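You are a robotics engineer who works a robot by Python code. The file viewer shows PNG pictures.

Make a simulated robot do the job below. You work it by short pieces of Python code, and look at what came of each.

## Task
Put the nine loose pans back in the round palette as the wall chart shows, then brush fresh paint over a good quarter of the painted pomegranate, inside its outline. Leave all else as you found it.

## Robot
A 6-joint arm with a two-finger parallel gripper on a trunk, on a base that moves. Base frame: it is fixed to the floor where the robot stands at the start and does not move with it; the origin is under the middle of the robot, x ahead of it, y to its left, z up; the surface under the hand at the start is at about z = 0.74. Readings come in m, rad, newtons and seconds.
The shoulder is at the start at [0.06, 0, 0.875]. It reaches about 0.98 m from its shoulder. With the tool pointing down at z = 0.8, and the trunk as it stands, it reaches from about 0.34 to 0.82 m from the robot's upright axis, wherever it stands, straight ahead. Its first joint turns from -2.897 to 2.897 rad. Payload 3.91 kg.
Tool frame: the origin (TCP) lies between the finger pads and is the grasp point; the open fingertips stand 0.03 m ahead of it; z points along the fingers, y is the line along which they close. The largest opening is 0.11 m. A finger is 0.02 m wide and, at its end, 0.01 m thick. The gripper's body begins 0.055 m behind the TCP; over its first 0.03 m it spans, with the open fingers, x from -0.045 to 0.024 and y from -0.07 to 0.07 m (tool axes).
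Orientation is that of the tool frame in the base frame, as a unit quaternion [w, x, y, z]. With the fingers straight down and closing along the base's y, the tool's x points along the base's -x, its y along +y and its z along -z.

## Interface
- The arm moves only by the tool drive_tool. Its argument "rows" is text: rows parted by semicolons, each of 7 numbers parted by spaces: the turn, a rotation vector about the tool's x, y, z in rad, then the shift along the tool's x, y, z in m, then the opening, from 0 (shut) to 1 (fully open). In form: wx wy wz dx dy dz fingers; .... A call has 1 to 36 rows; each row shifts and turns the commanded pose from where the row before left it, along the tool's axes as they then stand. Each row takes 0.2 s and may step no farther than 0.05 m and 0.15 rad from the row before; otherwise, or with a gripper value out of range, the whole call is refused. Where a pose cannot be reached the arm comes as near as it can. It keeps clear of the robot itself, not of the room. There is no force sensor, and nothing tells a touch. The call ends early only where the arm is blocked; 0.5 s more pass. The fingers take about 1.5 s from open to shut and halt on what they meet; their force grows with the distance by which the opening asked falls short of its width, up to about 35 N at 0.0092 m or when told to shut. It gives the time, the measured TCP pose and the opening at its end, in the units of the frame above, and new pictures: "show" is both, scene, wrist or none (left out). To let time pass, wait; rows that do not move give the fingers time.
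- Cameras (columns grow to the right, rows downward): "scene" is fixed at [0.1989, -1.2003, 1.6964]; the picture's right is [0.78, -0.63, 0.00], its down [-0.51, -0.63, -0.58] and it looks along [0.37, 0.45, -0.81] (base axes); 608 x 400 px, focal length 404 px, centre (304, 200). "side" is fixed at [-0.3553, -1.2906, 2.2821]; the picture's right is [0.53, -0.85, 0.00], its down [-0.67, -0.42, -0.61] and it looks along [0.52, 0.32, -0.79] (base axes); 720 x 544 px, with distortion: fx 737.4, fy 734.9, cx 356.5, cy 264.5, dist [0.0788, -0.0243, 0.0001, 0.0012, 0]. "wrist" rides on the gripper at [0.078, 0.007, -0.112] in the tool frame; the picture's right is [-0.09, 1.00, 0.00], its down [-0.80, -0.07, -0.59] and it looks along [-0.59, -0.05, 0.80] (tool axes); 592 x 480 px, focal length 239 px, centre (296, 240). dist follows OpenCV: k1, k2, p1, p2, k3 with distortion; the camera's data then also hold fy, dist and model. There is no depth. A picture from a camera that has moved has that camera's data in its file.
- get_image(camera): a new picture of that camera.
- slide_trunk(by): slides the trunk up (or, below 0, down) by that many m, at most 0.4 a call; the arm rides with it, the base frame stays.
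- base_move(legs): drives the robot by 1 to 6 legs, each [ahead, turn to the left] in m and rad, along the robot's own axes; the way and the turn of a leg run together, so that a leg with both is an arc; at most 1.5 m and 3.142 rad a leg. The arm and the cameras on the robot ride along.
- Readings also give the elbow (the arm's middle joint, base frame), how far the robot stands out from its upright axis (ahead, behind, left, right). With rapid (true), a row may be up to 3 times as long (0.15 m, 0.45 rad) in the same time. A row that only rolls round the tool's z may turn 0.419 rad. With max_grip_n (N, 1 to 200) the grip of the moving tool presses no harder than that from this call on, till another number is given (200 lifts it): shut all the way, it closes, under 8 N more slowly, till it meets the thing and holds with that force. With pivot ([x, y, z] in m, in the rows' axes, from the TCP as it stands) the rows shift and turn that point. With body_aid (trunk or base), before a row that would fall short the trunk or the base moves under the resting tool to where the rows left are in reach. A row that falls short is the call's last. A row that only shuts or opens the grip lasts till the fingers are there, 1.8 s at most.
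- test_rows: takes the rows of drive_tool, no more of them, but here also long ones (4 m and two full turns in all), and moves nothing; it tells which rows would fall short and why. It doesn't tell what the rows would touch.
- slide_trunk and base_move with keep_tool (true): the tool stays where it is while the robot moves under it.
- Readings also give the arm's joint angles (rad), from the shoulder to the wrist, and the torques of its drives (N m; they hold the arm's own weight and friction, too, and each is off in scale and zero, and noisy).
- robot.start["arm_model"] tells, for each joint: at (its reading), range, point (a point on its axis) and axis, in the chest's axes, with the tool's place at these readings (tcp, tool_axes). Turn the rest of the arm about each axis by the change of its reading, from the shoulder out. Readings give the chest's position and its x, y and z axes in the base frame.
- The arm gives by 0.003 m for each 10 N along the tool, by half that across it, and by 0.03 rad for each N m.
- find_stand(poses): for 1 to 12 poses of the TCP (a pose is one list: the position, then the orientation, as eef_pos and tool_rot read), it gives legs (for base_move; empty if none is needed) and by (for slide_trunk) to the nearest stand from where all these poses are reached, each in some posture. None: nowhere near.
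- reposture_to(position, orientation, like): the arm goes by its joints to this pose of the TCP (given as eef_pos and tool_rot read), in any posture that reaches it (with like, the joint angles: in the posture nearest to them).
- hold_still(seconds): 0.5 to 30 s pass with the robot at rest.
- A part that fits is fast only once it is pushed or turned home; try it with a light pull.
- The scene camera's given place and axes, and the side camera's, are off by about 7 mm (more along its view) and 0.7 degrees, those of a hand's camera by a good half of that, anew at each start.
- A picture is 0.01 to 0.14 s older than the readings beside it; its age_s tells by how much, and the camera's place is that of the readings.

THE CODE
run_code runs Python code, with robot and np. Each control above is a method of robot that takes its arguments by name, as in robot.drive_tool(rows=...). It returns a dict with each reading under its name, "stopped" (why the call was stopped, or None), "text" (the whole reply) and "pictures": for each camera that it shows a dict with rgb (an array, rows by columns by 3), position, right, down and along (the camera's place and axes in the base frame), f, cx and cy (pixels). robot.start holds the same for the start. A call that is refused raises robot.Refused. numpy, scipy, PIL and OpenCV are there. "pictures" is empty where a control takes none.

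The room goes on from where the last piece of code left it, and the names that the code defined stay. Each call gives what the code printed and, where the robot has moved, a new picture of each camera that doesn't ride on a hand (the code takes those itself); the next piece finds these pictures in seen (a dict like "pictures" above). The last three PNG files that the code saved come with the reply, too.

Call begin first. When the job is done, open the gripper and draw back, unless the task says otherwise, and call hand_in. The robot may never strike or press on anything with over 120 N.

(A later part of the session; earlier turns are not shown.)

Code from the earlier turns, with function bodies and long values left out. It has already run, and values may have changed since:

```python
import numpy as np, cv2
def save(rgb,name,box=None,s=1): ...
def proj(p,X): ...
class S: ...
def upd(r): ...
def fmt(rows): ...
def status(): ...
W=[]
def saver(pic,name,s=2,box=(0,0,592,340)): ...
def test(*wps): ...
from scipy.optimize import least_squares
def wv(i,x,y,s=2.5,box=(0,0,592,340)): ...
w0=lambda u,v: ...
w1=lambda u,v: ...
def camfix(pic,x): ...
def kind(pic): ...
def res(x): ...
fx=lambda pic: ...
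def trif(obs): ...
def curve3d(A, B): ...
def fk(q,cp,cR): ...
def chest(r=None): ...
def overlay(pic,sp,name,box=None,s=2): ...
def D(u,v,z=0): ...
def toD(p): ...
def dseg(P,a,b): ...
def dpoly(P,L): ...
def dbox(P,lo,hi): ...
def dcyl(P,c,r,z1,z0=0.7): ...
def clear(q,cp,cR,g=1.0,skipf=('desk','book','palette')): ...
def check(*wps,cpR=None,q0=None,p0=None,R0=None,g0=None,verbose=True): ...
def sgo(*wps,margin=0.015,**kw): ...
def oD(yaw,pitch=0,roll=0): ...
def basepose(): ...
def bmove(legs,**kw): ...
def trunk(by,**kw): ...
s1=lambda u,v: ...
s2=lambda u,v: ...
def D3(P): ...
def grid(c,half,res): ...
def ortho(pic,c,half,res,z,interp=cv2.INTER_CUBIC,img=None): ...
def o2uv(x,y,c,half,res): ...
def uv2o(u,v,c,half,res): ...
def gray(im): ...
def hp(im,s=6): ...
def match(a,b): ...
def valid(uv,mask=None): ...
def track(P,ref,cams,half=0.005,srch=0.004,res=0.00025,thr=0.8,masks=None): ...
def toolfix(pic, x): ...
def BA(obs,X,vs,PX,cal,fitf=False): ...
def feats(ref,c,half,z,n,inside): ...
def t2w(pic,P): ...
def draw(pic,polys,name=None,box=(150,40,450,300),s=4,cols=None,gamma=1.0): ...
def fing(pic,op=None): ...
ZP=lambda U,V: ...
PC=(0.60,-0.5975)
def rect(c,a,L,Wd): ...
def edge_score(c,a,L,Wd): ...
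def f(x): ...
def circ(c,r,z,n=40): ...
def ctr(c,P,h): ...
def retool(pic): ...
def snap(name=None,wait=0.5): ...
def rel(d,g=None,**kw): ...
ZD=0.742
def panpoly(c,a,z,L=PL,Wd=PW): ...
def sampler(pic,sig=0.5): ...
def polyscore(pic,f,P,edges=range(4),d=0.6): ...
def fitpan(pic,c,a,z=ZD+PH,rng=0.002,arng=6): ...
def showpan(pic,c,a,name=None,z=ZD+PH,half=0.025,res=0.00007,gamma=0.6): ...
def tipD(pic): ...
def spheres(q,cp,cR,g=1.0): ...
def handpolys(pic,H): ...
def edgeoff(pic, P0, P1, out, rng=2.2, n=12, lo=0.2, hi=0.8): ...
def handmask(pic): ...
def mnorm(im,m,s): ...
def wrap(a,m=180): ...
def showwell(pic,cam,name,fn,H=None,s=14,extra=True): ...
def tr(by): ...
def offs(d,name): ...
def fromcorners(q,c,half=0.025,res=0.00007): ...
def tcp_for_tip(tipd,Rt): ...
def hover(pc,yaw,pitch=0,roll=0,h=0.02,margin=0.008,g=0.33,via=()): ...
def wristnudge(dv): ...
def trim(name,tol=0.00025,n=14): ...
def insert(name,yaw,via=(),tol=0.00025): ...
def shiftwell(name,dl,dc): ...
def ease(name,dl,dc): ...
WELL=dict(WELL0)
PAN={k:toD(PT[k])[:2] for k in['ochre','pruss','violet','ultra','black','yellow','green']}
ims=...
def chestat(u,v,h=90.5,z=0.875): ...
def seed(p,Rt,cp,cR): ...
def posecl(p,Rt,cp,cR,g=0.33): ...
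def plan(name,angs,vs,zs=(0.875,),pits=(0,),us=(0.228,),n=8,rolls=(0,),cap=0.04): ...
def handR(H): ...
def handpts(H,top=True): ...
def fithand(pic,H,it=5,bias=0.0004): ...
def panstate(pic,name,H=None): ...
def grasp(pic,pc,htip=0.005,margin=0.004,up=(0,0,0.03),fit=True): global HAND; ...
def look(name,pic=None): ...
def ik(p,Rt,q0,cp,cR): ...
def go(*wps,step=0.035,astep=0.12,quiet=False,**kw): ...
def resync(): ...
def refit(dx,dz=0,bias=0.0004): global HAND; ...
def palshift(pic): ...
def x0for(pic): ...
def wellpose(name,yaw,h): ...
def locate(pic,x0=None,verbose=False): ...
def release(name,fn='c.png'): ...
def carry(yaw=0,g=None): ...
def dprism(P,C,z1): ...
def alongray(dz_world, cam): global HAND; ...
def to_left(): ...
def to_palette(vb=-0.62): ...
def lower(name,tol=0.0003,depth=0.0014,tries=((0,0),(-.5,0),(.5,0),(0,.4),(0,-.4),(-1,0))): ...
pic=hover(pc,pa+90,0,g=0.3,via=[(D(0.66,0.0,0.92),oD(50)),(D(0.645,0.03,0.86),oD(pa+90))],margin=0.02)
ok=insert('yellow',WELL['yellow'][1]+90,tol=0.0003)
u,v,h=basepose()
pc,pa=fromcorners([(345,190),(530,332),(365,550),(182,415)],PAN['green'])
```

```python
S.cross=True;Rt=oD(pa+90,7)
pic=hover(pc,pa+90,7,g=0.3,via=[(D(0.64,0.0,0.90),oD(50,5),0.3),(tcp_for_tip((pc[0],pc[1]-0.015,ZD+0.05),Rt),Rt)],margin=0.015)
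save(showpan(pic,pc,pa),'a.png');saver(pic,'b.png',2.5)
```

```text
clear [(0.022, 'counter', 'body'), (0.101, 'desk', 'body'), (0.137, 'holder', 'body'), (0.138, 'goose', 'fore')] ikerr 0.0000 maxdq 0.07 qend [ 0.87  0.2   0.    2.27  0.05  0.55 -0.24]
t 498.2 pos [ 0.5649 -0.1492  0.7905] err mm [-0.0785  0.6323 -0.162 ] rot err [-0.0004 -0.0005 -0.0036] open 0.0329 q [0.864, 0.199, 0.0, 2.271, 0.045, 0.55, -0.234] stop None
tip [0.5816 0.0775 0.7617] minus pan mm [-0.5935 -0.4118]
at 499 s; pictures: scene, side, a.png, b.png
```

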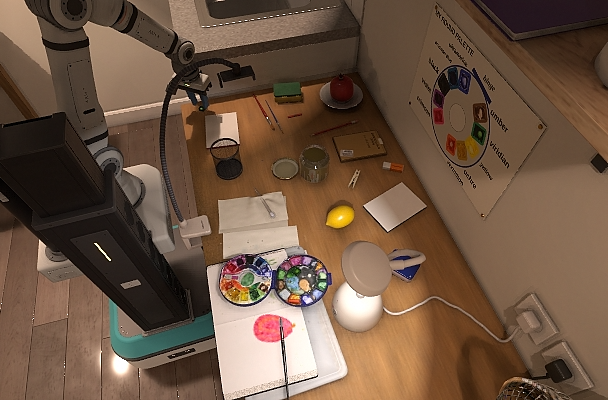

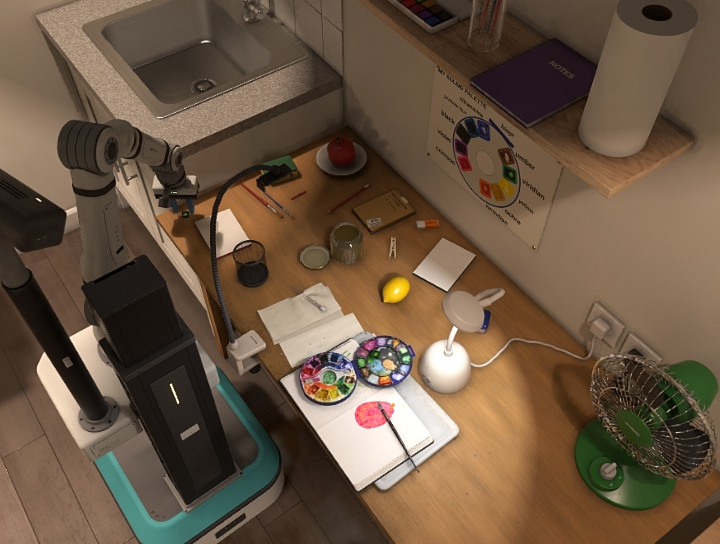

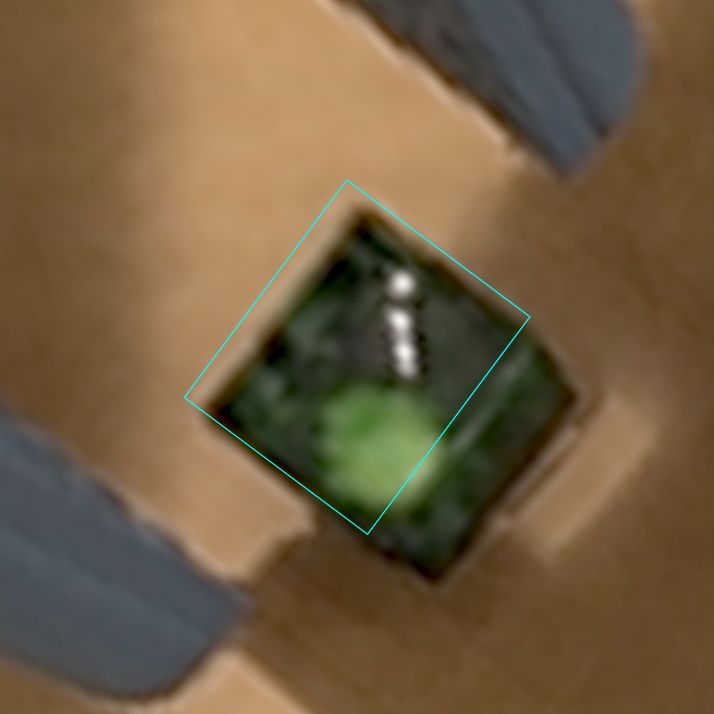

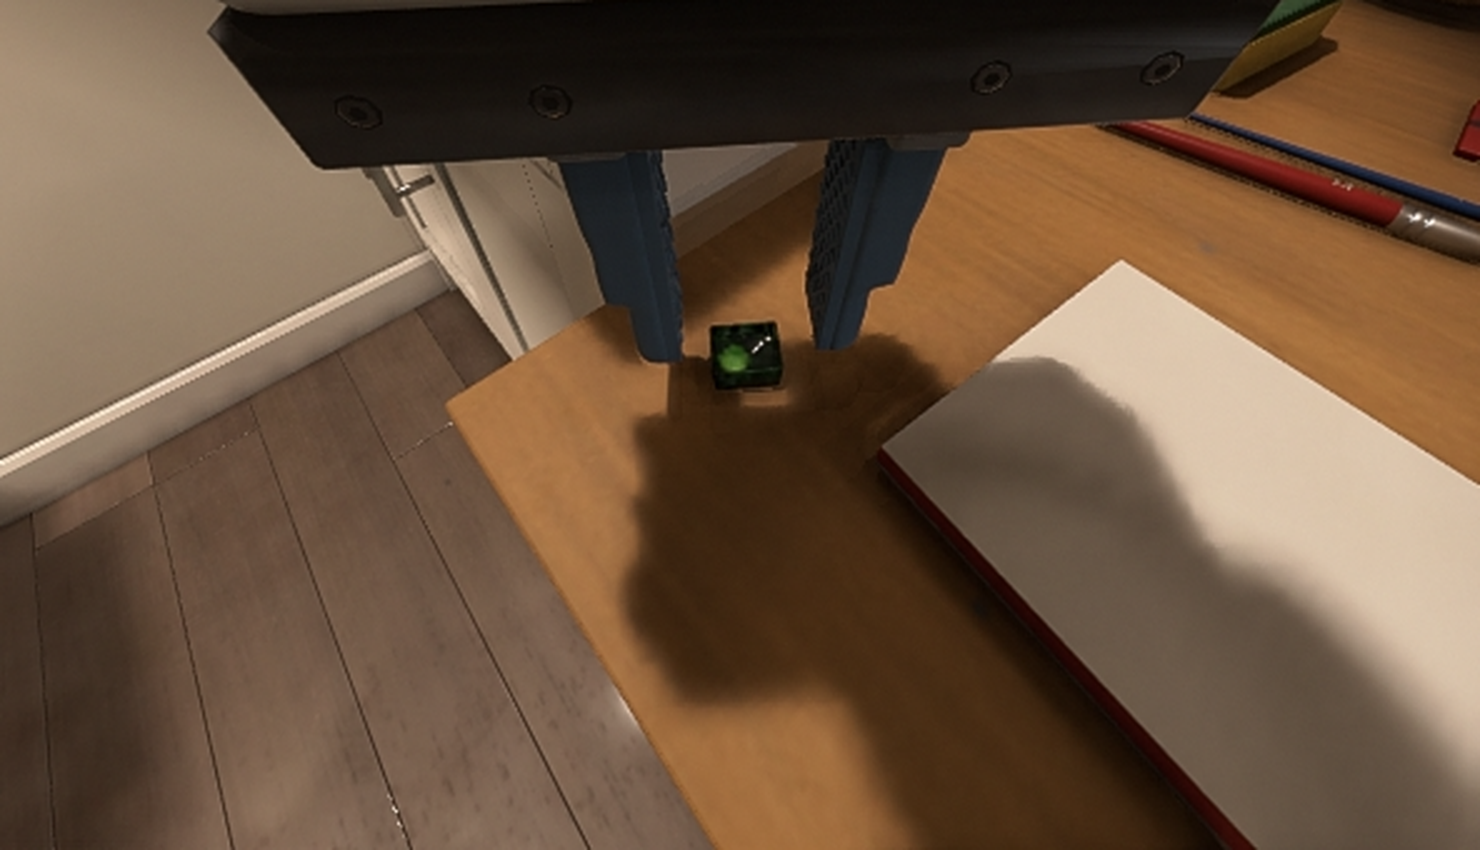

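```python
p3=grasp(pic,pc+[-0.0013,-0.001],htip=0.0058,up=D(0,-0.012,0.03),margin=0.012)
```

```text
clear [(0.023, 'counter', 'body'), (0.087, 'desk', 'body'), (0.15, 'clamp', 'shoulder'), (0.166, 'cup', 'cam')] ikerr 0.0000 maxdq 0.04 qend [ 0.87  0.23  0.    2.29  0.05  0.5  -0.24]
tip z over desk mm [4.0237 5.0386 4.5365 6.1861] opening 0.0186 [-0.13, -13.75, -0.56, -5.93, -0.02, -0.14, 0.07] [-0.29, -13.13, 0.3, -5.72, 0.0, -0.18, 0.03]
clear [(0.028, 'counter', 'body'), (0.102, 'desk', 'body'), (0.15, 'clamp', 'shoulder'), (0.166, 'cup', 'cam')] ikerr 0.0000 maxdq 0.04 qend [ 0.89  0.15  0.    2.29  0.05  0.59 -0.26]
opening 0.0186 pitch 7.066444996007831
edges px far/near -0.14 -0.19 edge skew deg [-0.6  0.1]
HAND [-0.0012  0.0004  0.0343  0.      7.0664]
at 504 s; pictures: scene, side, a.png
```

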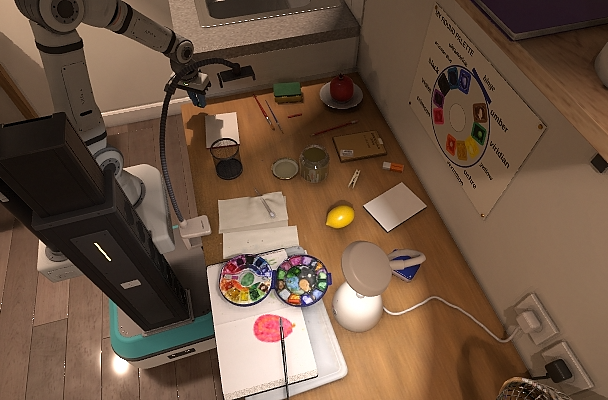

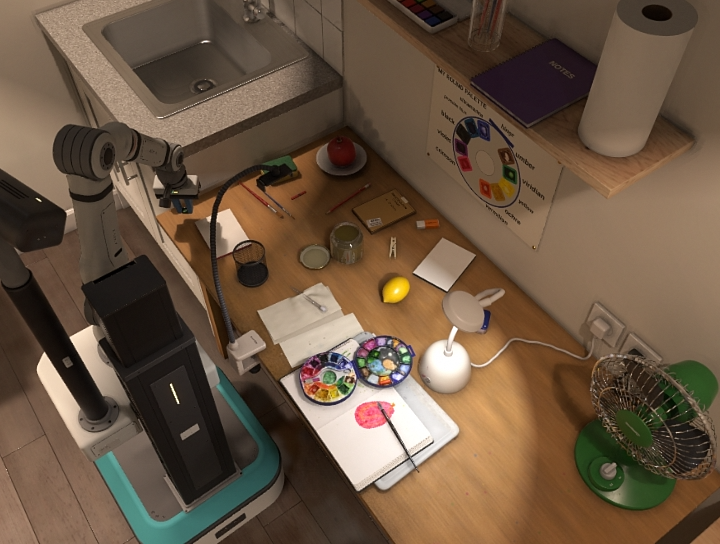

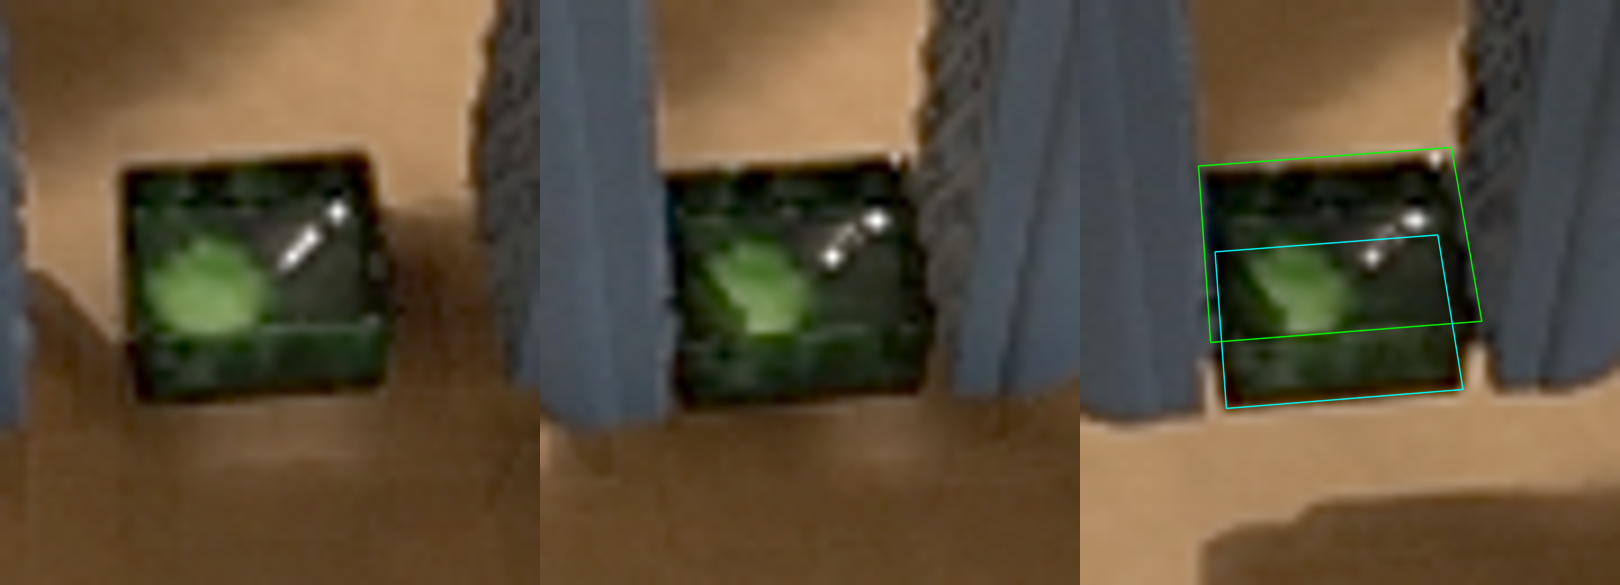

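```python
sgo((D(0.60,0.03,0.86),S.R),(D(0.67,-0.01,0.93),oD(30,5)),quiet=True)
to_palette(-0.84)
S.hp=snap();refit(0,0,bias=0.0005)
ok=insert('green',WELL['green'][1]+90,tol=0.0003)
if ok: release('green')
```

```text
clear [(0.041, 'counter', 'body'), (0.13, 'desk', 'body'), (0.15, 'clamp', 'shoulder'), (0.154, 'goose', 'fore')] ikerr 0.0000 maxdq 0.05 qend [ 1.15  0.07  0.    1.99  0.01  1.   -0.08]
clear [(0.118, 'holder', 'finger'), (0.127, 'goose', 'finger'), (0.134, 'counter', 'body'), (0.148, 'desk', 'shoulder')] ikerr 0.0000 maxdq 0.07 qend [ 1.59  0.05  0.    1.03 -0.    1.71  0.  ]
base [ 0.3005 -0.8372 91.7751] [-0.0342, -0.8851, 1.211] stop None tcpD [ 0.7343 -0.7751  1.2898]
clear [(0.123, 'lamphead', 'finger'), (0.129, 'palette', 'body'), (0.131, 'book', 'shoulder'), (0.134, 'desk', 'shoulder')] ikerr 0.0000 maxdq 0.07 qend [ 0.98  0.22  0.    1.99 -0.    0.92  0.62]
edges px far/near -0.11 -0.1 edge skew deg [0.6 0.8]
[-0.0014  0.0004  0.0343  0.      7.0664]
clear [(0.091, 'palette', 'body'), (0.107, 'book', 'body'), (0.128, 'desk', 'body'), (0.132, 'lamphead', 'wrist')] ikerr 0.0000 maxdq 0.07 qend [ 1.18  0.02  0.    2.41 -0.05  0.59  0.26]
green long -0.89 cross -0.64 | bottom 8.81 | tip 12.86 | yaw 0.32 tilt -0.1 0.2
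green long -0.35 cross 0.08 | bottom 3.41 | tip 7.46 | yaw -0.18 tilt -0.1 0.2
green long -0.36 cross 0.08 | bottom 3.44 | tip 7.48 | yaw -0.18 tilt -0.1 0.2
green long 0.99 cross 0.50 | bottom 4.25 | tip 8.30 | yaw -0.18 tilt -0.1 0.2
green long 0.52 cross -0.40 | bottom 4.10 | tip 8.15 | yaw -0.18 tilt -0.1 0.2
green long 0.53 cross -0.40 | bottom 4.11 | tip 8.16 | yaw -0.18 tilt -0.1 0.2
green long -0.36 cross 0.06 | bottom 3.92 | tip 7.97 | yaw -0.18 tilt -0.1 0.2
green long -0.36 cross 0.06 | bottom 3.95 | tip 8.00 | yaw -0.19 tilt -0.1 0.2
green long -0.37 cross 0.05 | bottom 3.93 | tip 7.98 | yaw -0.19 tilt -0.1 0.2
green long 0.52 cross -0.43 | bottom 3.75 | tip 7.80 | yaw -0.19 tilt -0.1 0.2
green long 0.50 cross -0.29 | bottom 1.40 | tip 5.41 | yaw -0.18 tilt 0.1 0.2
   dtorque [1.51 1.54]
   resting on the edge at 0.001398777291688691
green long 0.59 cross 1.16 | bottom 2.44 | tip 7.89 | yaw -0.18 tilt -0.1 0.2
green long 0.12 cross 0.27 | bottom 2.37 | tip 7.82 | yaw -0.19 tilt -0.1 0.2
green long 0.11 cross 0.24 | bottom -1.74 | tip 3.71 | yaw -0.18 tilt -0.1 0.2
   dtorque [0.34 0.11]
green long 0.10 cross 0.28 | bottom -3.36 | tip 2.10 | yaw -0.18 tilt -0.1 0.2
   dtorque [-1.02  0.24]
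in
palette shift [ 6.4211 -0.1609 -0.0112] -3.097188928245809
at 540 s; pictures: scene, side, a.png, b.png, c.png
```

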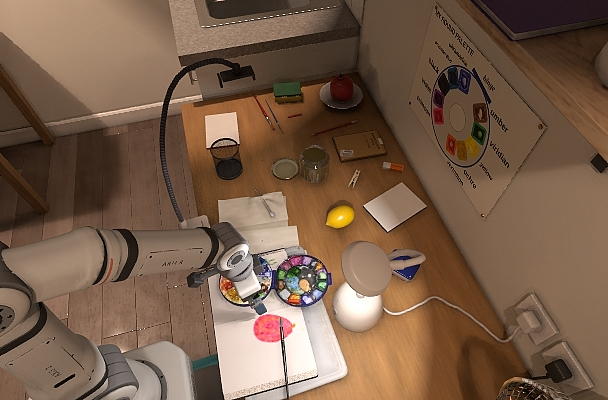

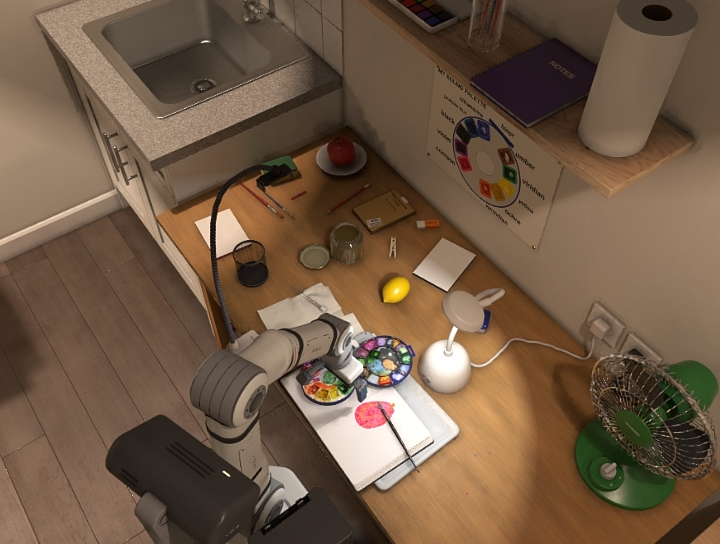

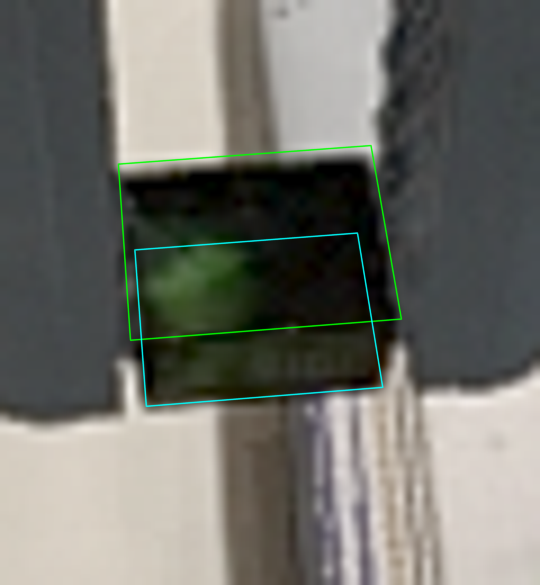

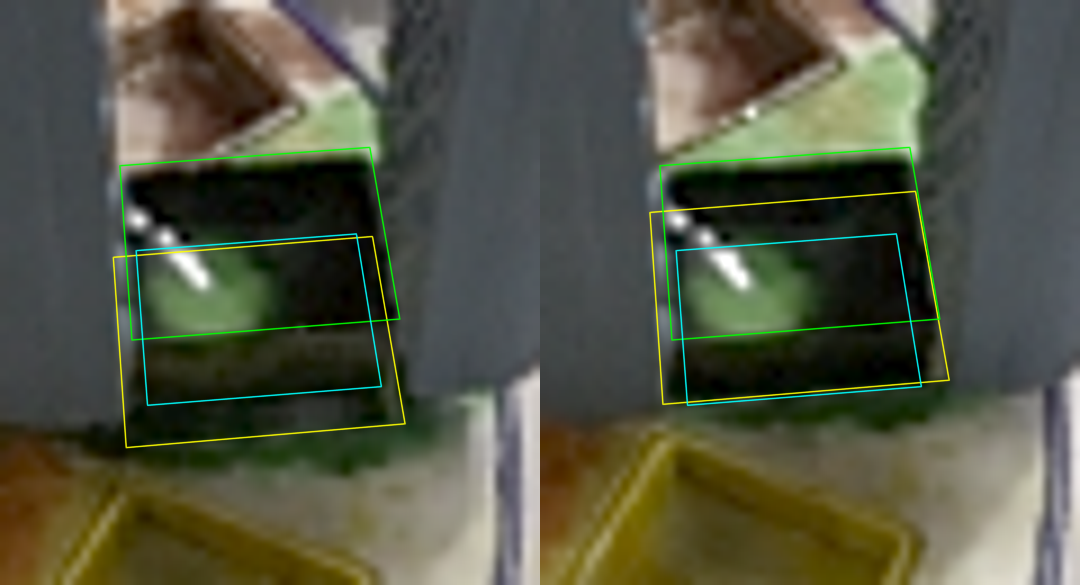

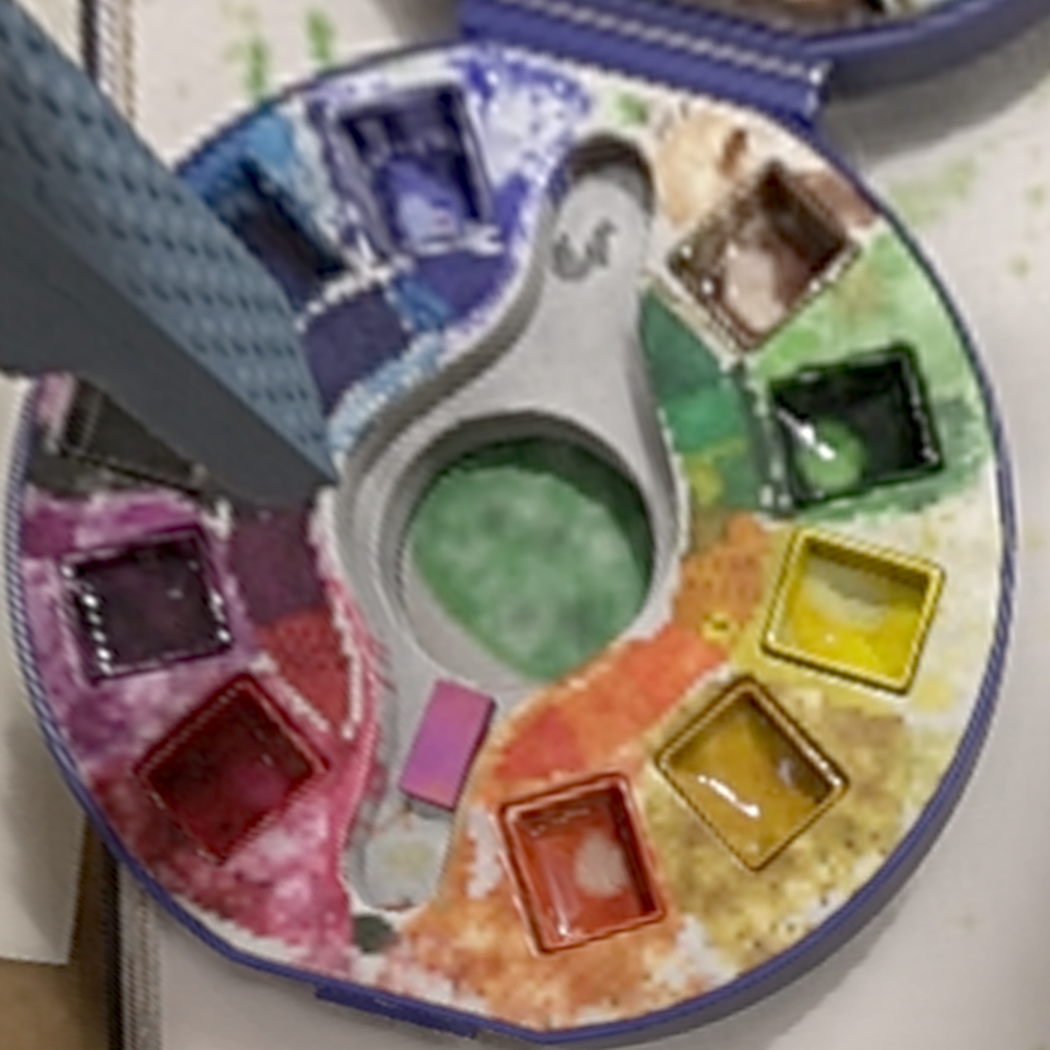

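```python
S.cross=False
sgo((D(0.64,-0.62,0.90),oD(0,0),1.0),quiet=True)
u,v,h=basepose();bmove([(0.11,0)],keep_tool=True)
PV=[]
for wp in[(D(0.655,-0.60,0.835),oD(0,0)),(D(0.61,-0.555,0.835),oD(90,0)),(D(0.65,-0.62,0.87),oD(0,0)),(D(0.60,-0.64,0.835),oD(-90,0)),(D(0.65,-0.78,0.83),oD(-90,0)),(D(0.67,-0.87,0.85),oD(-90,0)),(D(0.69,-0.81,0.85),oD(-30,0)),(D(0.68,-0.735,0.83),oD(0,5))]:
    sgo(wp,quiet=True);snap();PV.append(len(W)-1)
ims=[(255*(ortho(locate(W[i]),PC,0.07,0.00025,ZP)[0]/255.)**0.65) for i in(PV[0],PV[1],PV[3])]
save(np.hstack(ims),'a.png')
saver(W[PV[4]],'b.png',2.5);saver(W[PV[6]],'c.png',2.5)
```

```text
clear [(0.106, 'lamphead', 'wrist'), (0.126, 'palette', 'motor'), (0.132, 'book', 'shoulder'), (0.135, 'desk', 'shoulder')] ikerr 0.0000 maxdq 0.09 qend [ 1.17  0.02  0.    2.13 -0.    1.    0.43]
base [ 0.2961 -0.726  91.7804] [-0.0005, -0.7875, 1.217] stop None tcpD [ 0.6381 -0.6196  0.9028]
clear [(0.104, 'palette', 'motor'), (0.111, 'lamphead', 'wrist'), (0.127, 'book', 'motor'), (0.129, 'lampbase', 'finger')] ikerr 0.0000 maxdq 0.05 qend [ 1.42  0.09  0.    2.25 -0.    0.8   0.18]
clear [(0.104, 'palette', 'motor'), (0.109, 'clamp', 'finger'), (0.121, 'lamphead', 'wrist'), (0.123, 'lampbase', 'finger')] ikerr 0.0000 maxdq 0.07 qend [ 1.26  0.02  0.    2.33 -0.    0.79 -1.23]
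clear [(0.102, 'lamphead', 'wrist'), (0.106, 'palette', 'body'), (0.118, 'clamp', 'finger'), (0.123, 'lampbase', 'finger')] ikerr 0.0000 maxdq 0.07 qend [ 1.47  0.02  0.    2.22 -0.    0.9   0.13]
clear [(0.104, 'lamphead', 'wrist'), (0.104, 'palette', 'body'), (0.127, 'book', 'motor'), (0.131, 'lampbase', 'finger')] ikerr 0.0000 maxdq 0.08 qend [ 1.52 -0.04  0.    2.41 -0.    0.78  1.66]
clear [(0.048, 'lamphead', 'wrist'), (0.067, 'lampbase', 'finger'), (0.103, 'palette', 'body'), (0.114, 'lampneck', 'finger')] ikerr 0.0000 maxdq 0.06 qend [ 1.91  0.12  0.    2.23 -0.    0.79  1.26]
clear [(0.027, 'lamphead', 'wrist'), (0.071, 'lampbase', 'finger'), (0.102, 'lampneck', 'wrist'), (0.126, 'book', 'body')] ikerr 0.0000 maxdq 0.05 qend [ 2.1   0.2   0.    2.05 -0.    0.89  1.07]
clear [(-0.001, 'lamphead', 'wrist'), (0.053, 'lampbase', 'finger'), (0.074, 'lampneck', 'wrist'), (0.133, 'palette', 'body')] ikerr 0.0000 maxdq 0.06 qend [ 1.95  0.19  0.    2.07 -0.    0.88  0.18]
Traceback (most recent call last):
  File "code84", line 7, in <module>
    sgo(wp,quiet=True);snap();PV.append(len(W)-1)
    ~~~^^^^^^^^^^^^^^^
  File "code8", line 48, in sgo
    if d<margin or e>0.002 or dq>0.45: raise RuntimeError('unsafe')
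                                       ^^^^^^^^^^^^^^^^^^^^^^^^^^^^
RuntimeError: unsafe
at 560 s; pictures: scene, side
```

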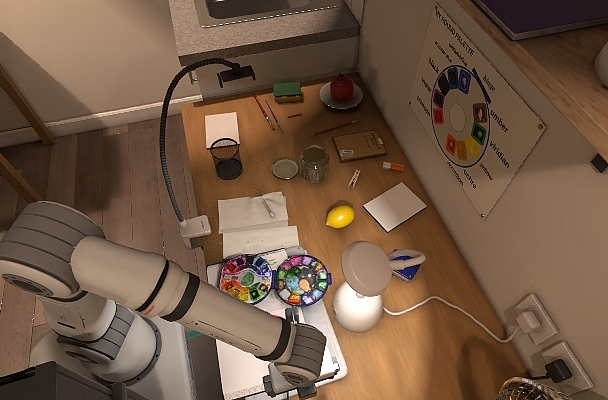

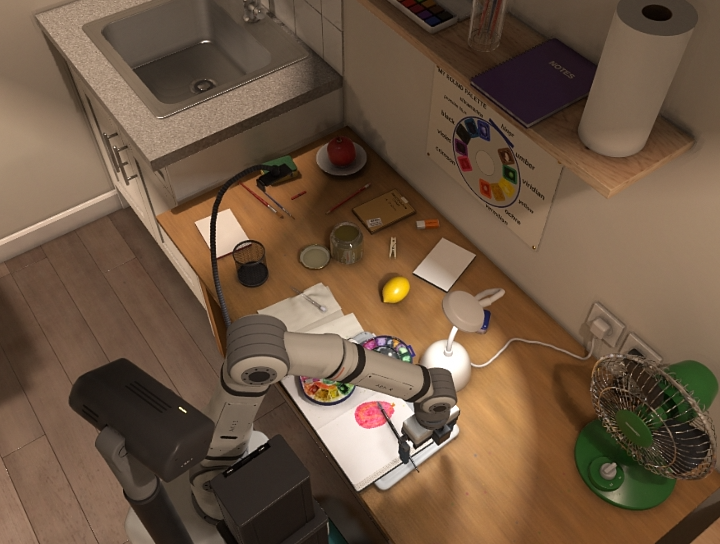

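```python
for wp in[[(D(0.63,-0.86,0.85),oD(-70,5)),(D(0.665,-0.81,0.84),oD(-10,12))],[(D(0.675,-0.735,0.83),oD(0,10))]]:
    sgo(*wp,quiet=True,margin=0.025);snap();PV.append(len(W)-1)
print(PV)
ims=[(255*(ortho(locate(W[i]),PC,0.07,0.00025,ZP)[0]/255.)**0.65) for i in(PV[0],PV[1],PV[3])]
save(np.hstack(ims),'a.png')
saver(W[PV[4]],'b.png',2.5);saver(W[PV[6]],'c.png',2.5)
```

```text
clear [(0.034, 'lamphead', 'wrist'), (0.093, 'lampbase', 'finger'), (0.108, 'lampneck', 'wrist'), (0.127, 'book', 'body')] ikerr 0.0000 maxdq 0.09 qend [ 1.99  0.07  0.    2.28  0.08  0.59 -0.28]
clear [(0.064, 'lamphead', 'wrist'), (0.096, 'lampbase', 'finger'), (0.1, 'palette', 'body'), (0.118, 'book', 'body')] ikerr 0.0000 maxdq 0.05 qend [ 1.8   0.07  0.    2.3   0.06  0.6  -0.24]
[225, 226, 227, 228, 229, 230, 231, 232]
at 565 s; pictures: scene, side, a.png, b.png, c.png
```

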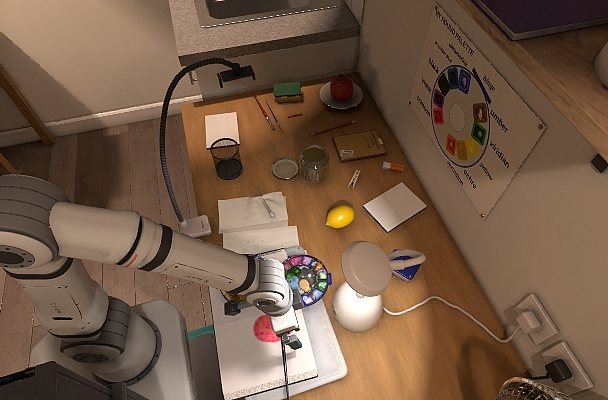

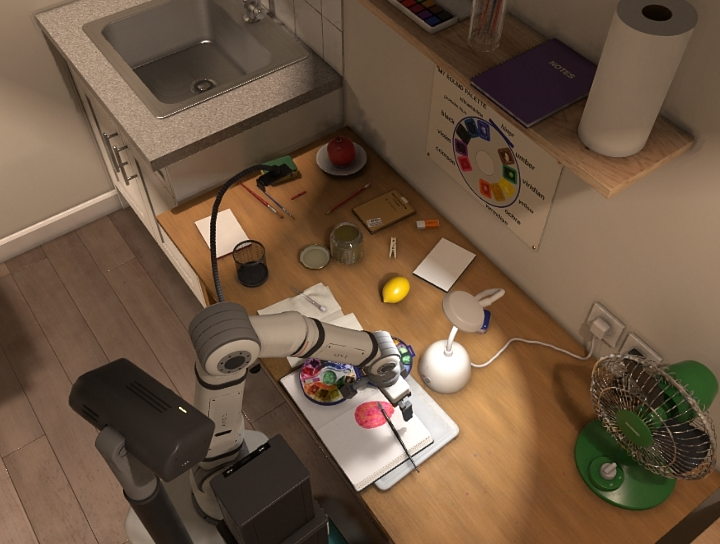

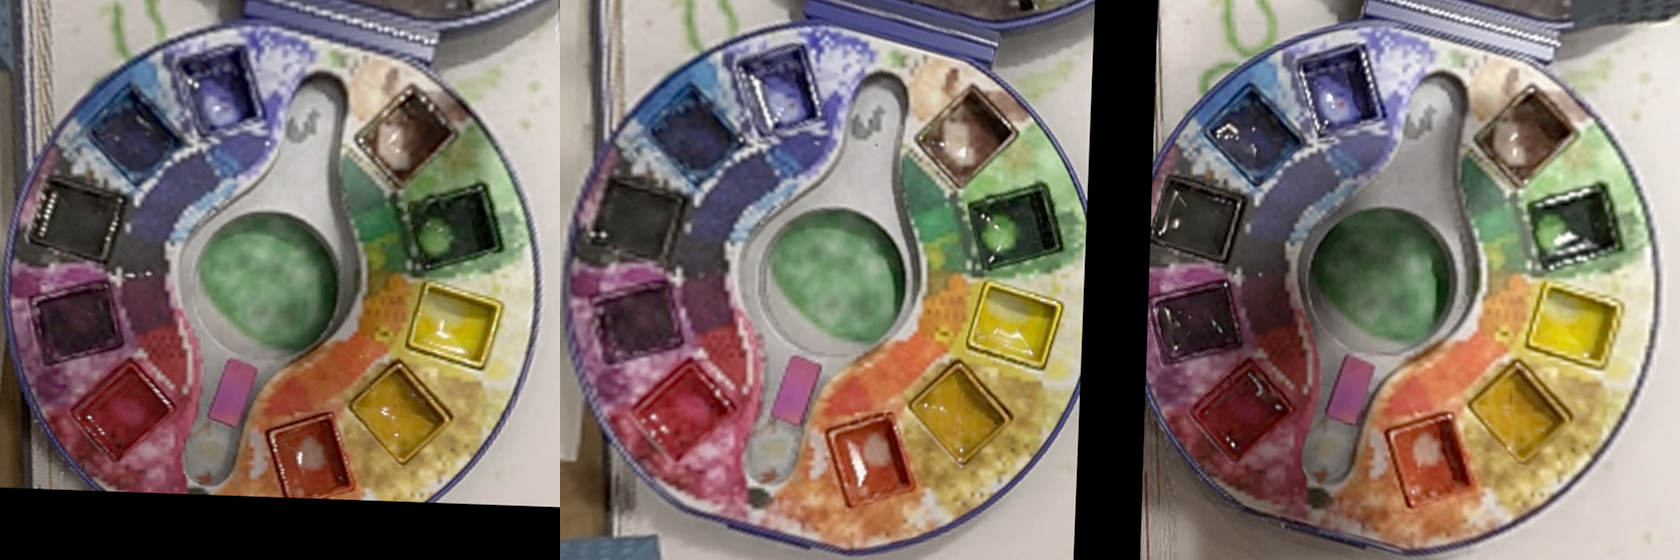

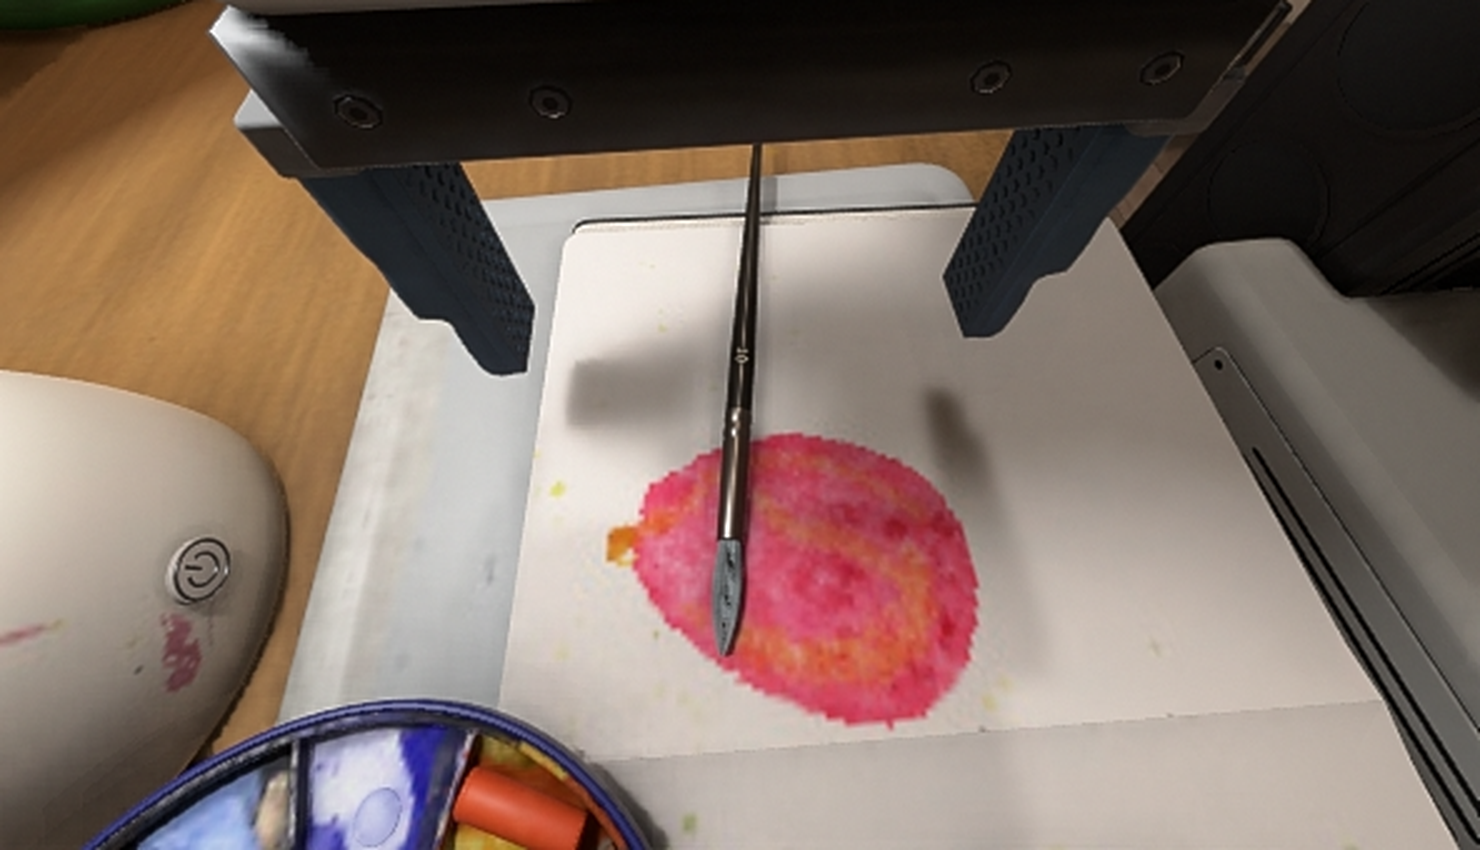

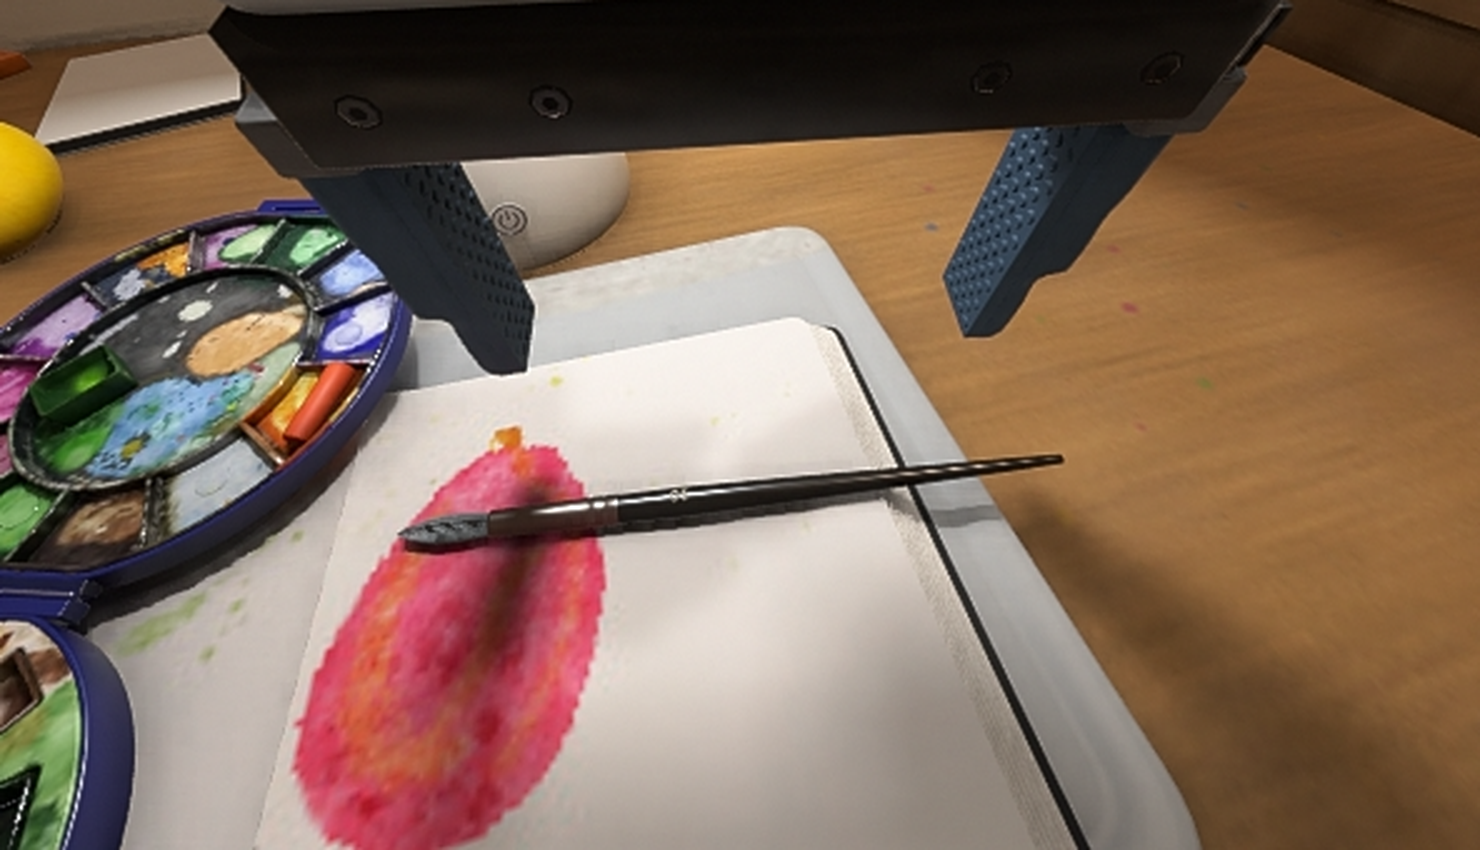

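```python
VS2=[227,228,229,230,231,232];PX2={i:np.zeros(6) for i in VS2};ZPG=0.7612
F2=feats(fx(W[229]),(0.645,-0.735),0.06,ZPG,70,lambda U,V:(np.hypot((U-0.645)/1.25,V+0.737)<0.04)&(abs(U-0.674)>0.011))
X2=np.array(F2)
for sr in(0.005,0.0015):
    cams2={i:toolfix(fx(W[i]),PX2[i]) for i in VS2}
    obs2=[track(P,cams2[229],cams2,srch=sr,thr=0.7) for P in X2];keep=[j for j,o in enumerate(obs2) if len(o)>=3];obs2=[obs2[j] for j in keep];X2=X2[keep]
    print({i:sum(i in o for o in obs2) for i in VS2})
    nv=len(VS2)
    def f(x):
        px=x[:6*nv].reshape(-1,6);XX=D3(np.c_[x[6*nv+1:].reshape(-1,2),np.full(len(X2),x[6*nv])]);out=[]
        for k,i in enumerate(VS2):
            js=[j for j,o in enumerate(obs2) if i in o]
            if js: out.append(((proj(toolfix(fx(W[i]),px[k]),XX[js])-np.array([obs2[j][i] for j in js]))/0.25).ravel())
        return np.concatenate(out+[(px/[.0007,.0007,.0007,.002,.002,.002]).ravel()])
    s_=least_squares(f,np.r_[np.array([PX2[i] for i in VS2]).ravel(),X2[0,2],X2[:,:2].ravel()],loss='soft_l1',x_scale=.001,max_nfev=15)
    PX2={i:s_.x[6*k:6*k+6] for k,i in enumerate(VS2)};X2=np.c_[s_.x[6*nv+1:].reshape(-1,2),np.full(len(X2),s_.x[6*nv])];print('page z',X2[0,2],np.median(abs(s_.fun))*.25)
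ZPG=X2[0,2];cams2={i:toolfix(fx(W[i]),PX2[i]) for i in VS2}
BC=(0.665,-0.80)
ims=[ortho(cams2[i],BC,0.125,0.0002,ZPG+0.0035)[0][475:775] for i in(229,230,231,232)]
save(255*(np.vstack(ims)/255.)**0.8,'a.png',s=1.2)
PGC=(0.645,-0.737)
save(ortho(cams2[229],PGC,0.06,0.0001,ZPG)[0],'b.png')
```

```text
{227: 50, 228: 29, 229: 54, 230: 1, 231: 48, 232: 53}
page z 0.7615075733738927 0.02727108060250316
{227: 44, 228: 29, 229: 48, 230: 0, 231: 45, 232: 48}
page z 0.7626743051357879 0.016041317517803577
at 565 s; pictures: a.png, b.png
```

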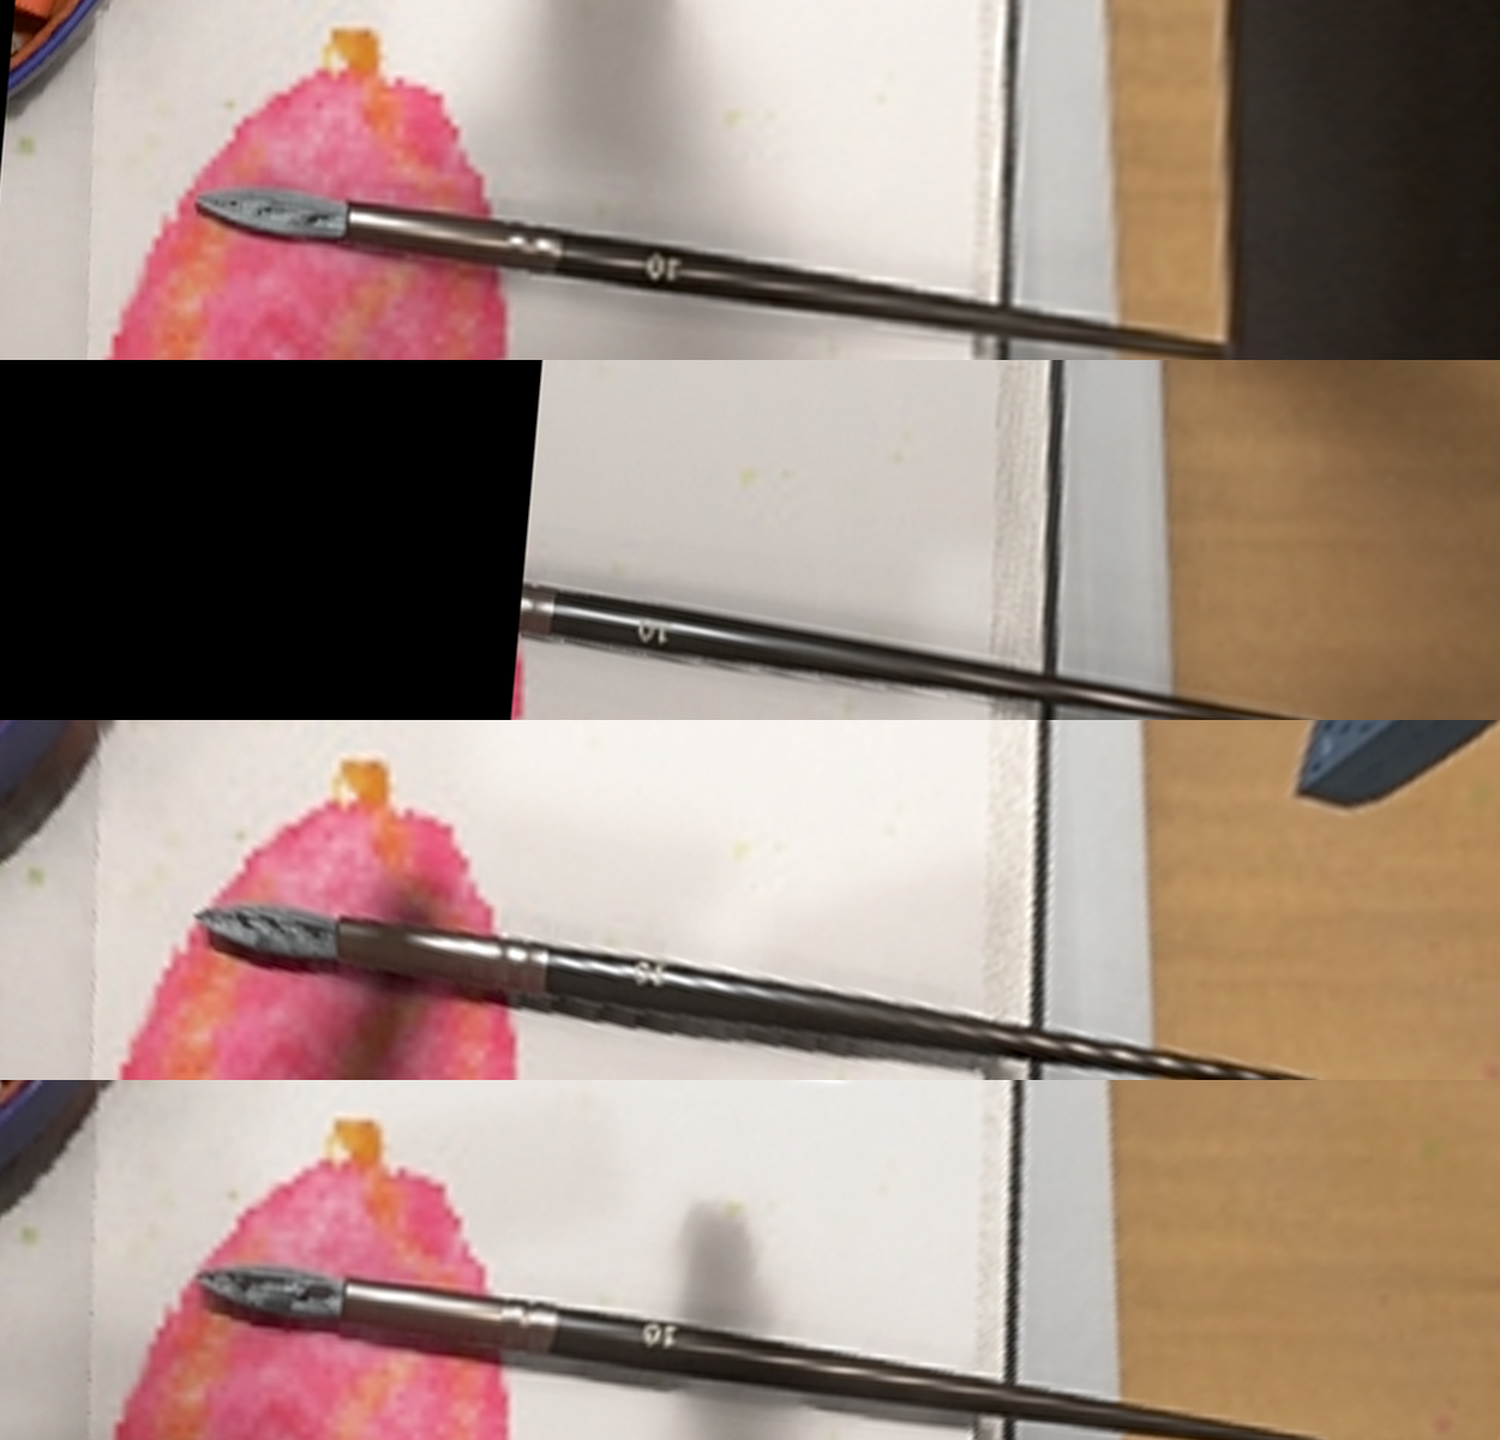

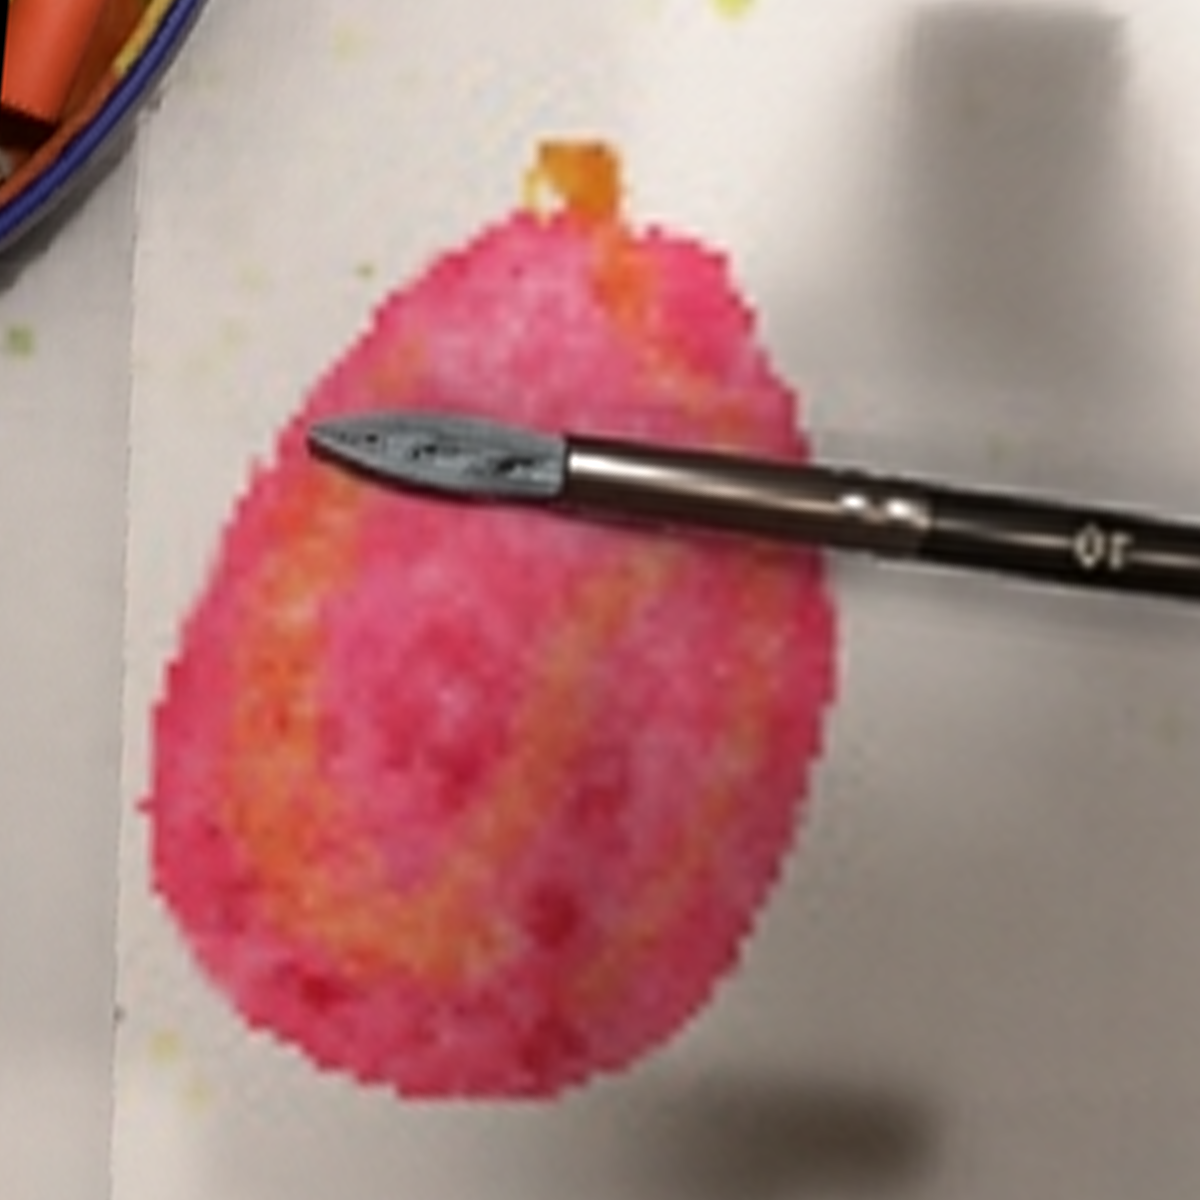

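```python
status()
import inspect
p=snap(); print(len(W))
saver(p,'w.png',2)
```

```text
t 565.0 pos [ 0.3505 -0.934   0.8278] err mm [ 2.1955  1.1705 -2.2   ] rot err [-0.0018  0.0035 -0.0015] open 0.11 q [1.791, 0.079, 0.0, 2.299, 0.052, 0.593, -0.229] stop None
234
at 565 s; pictures: scene, side, w.png
```

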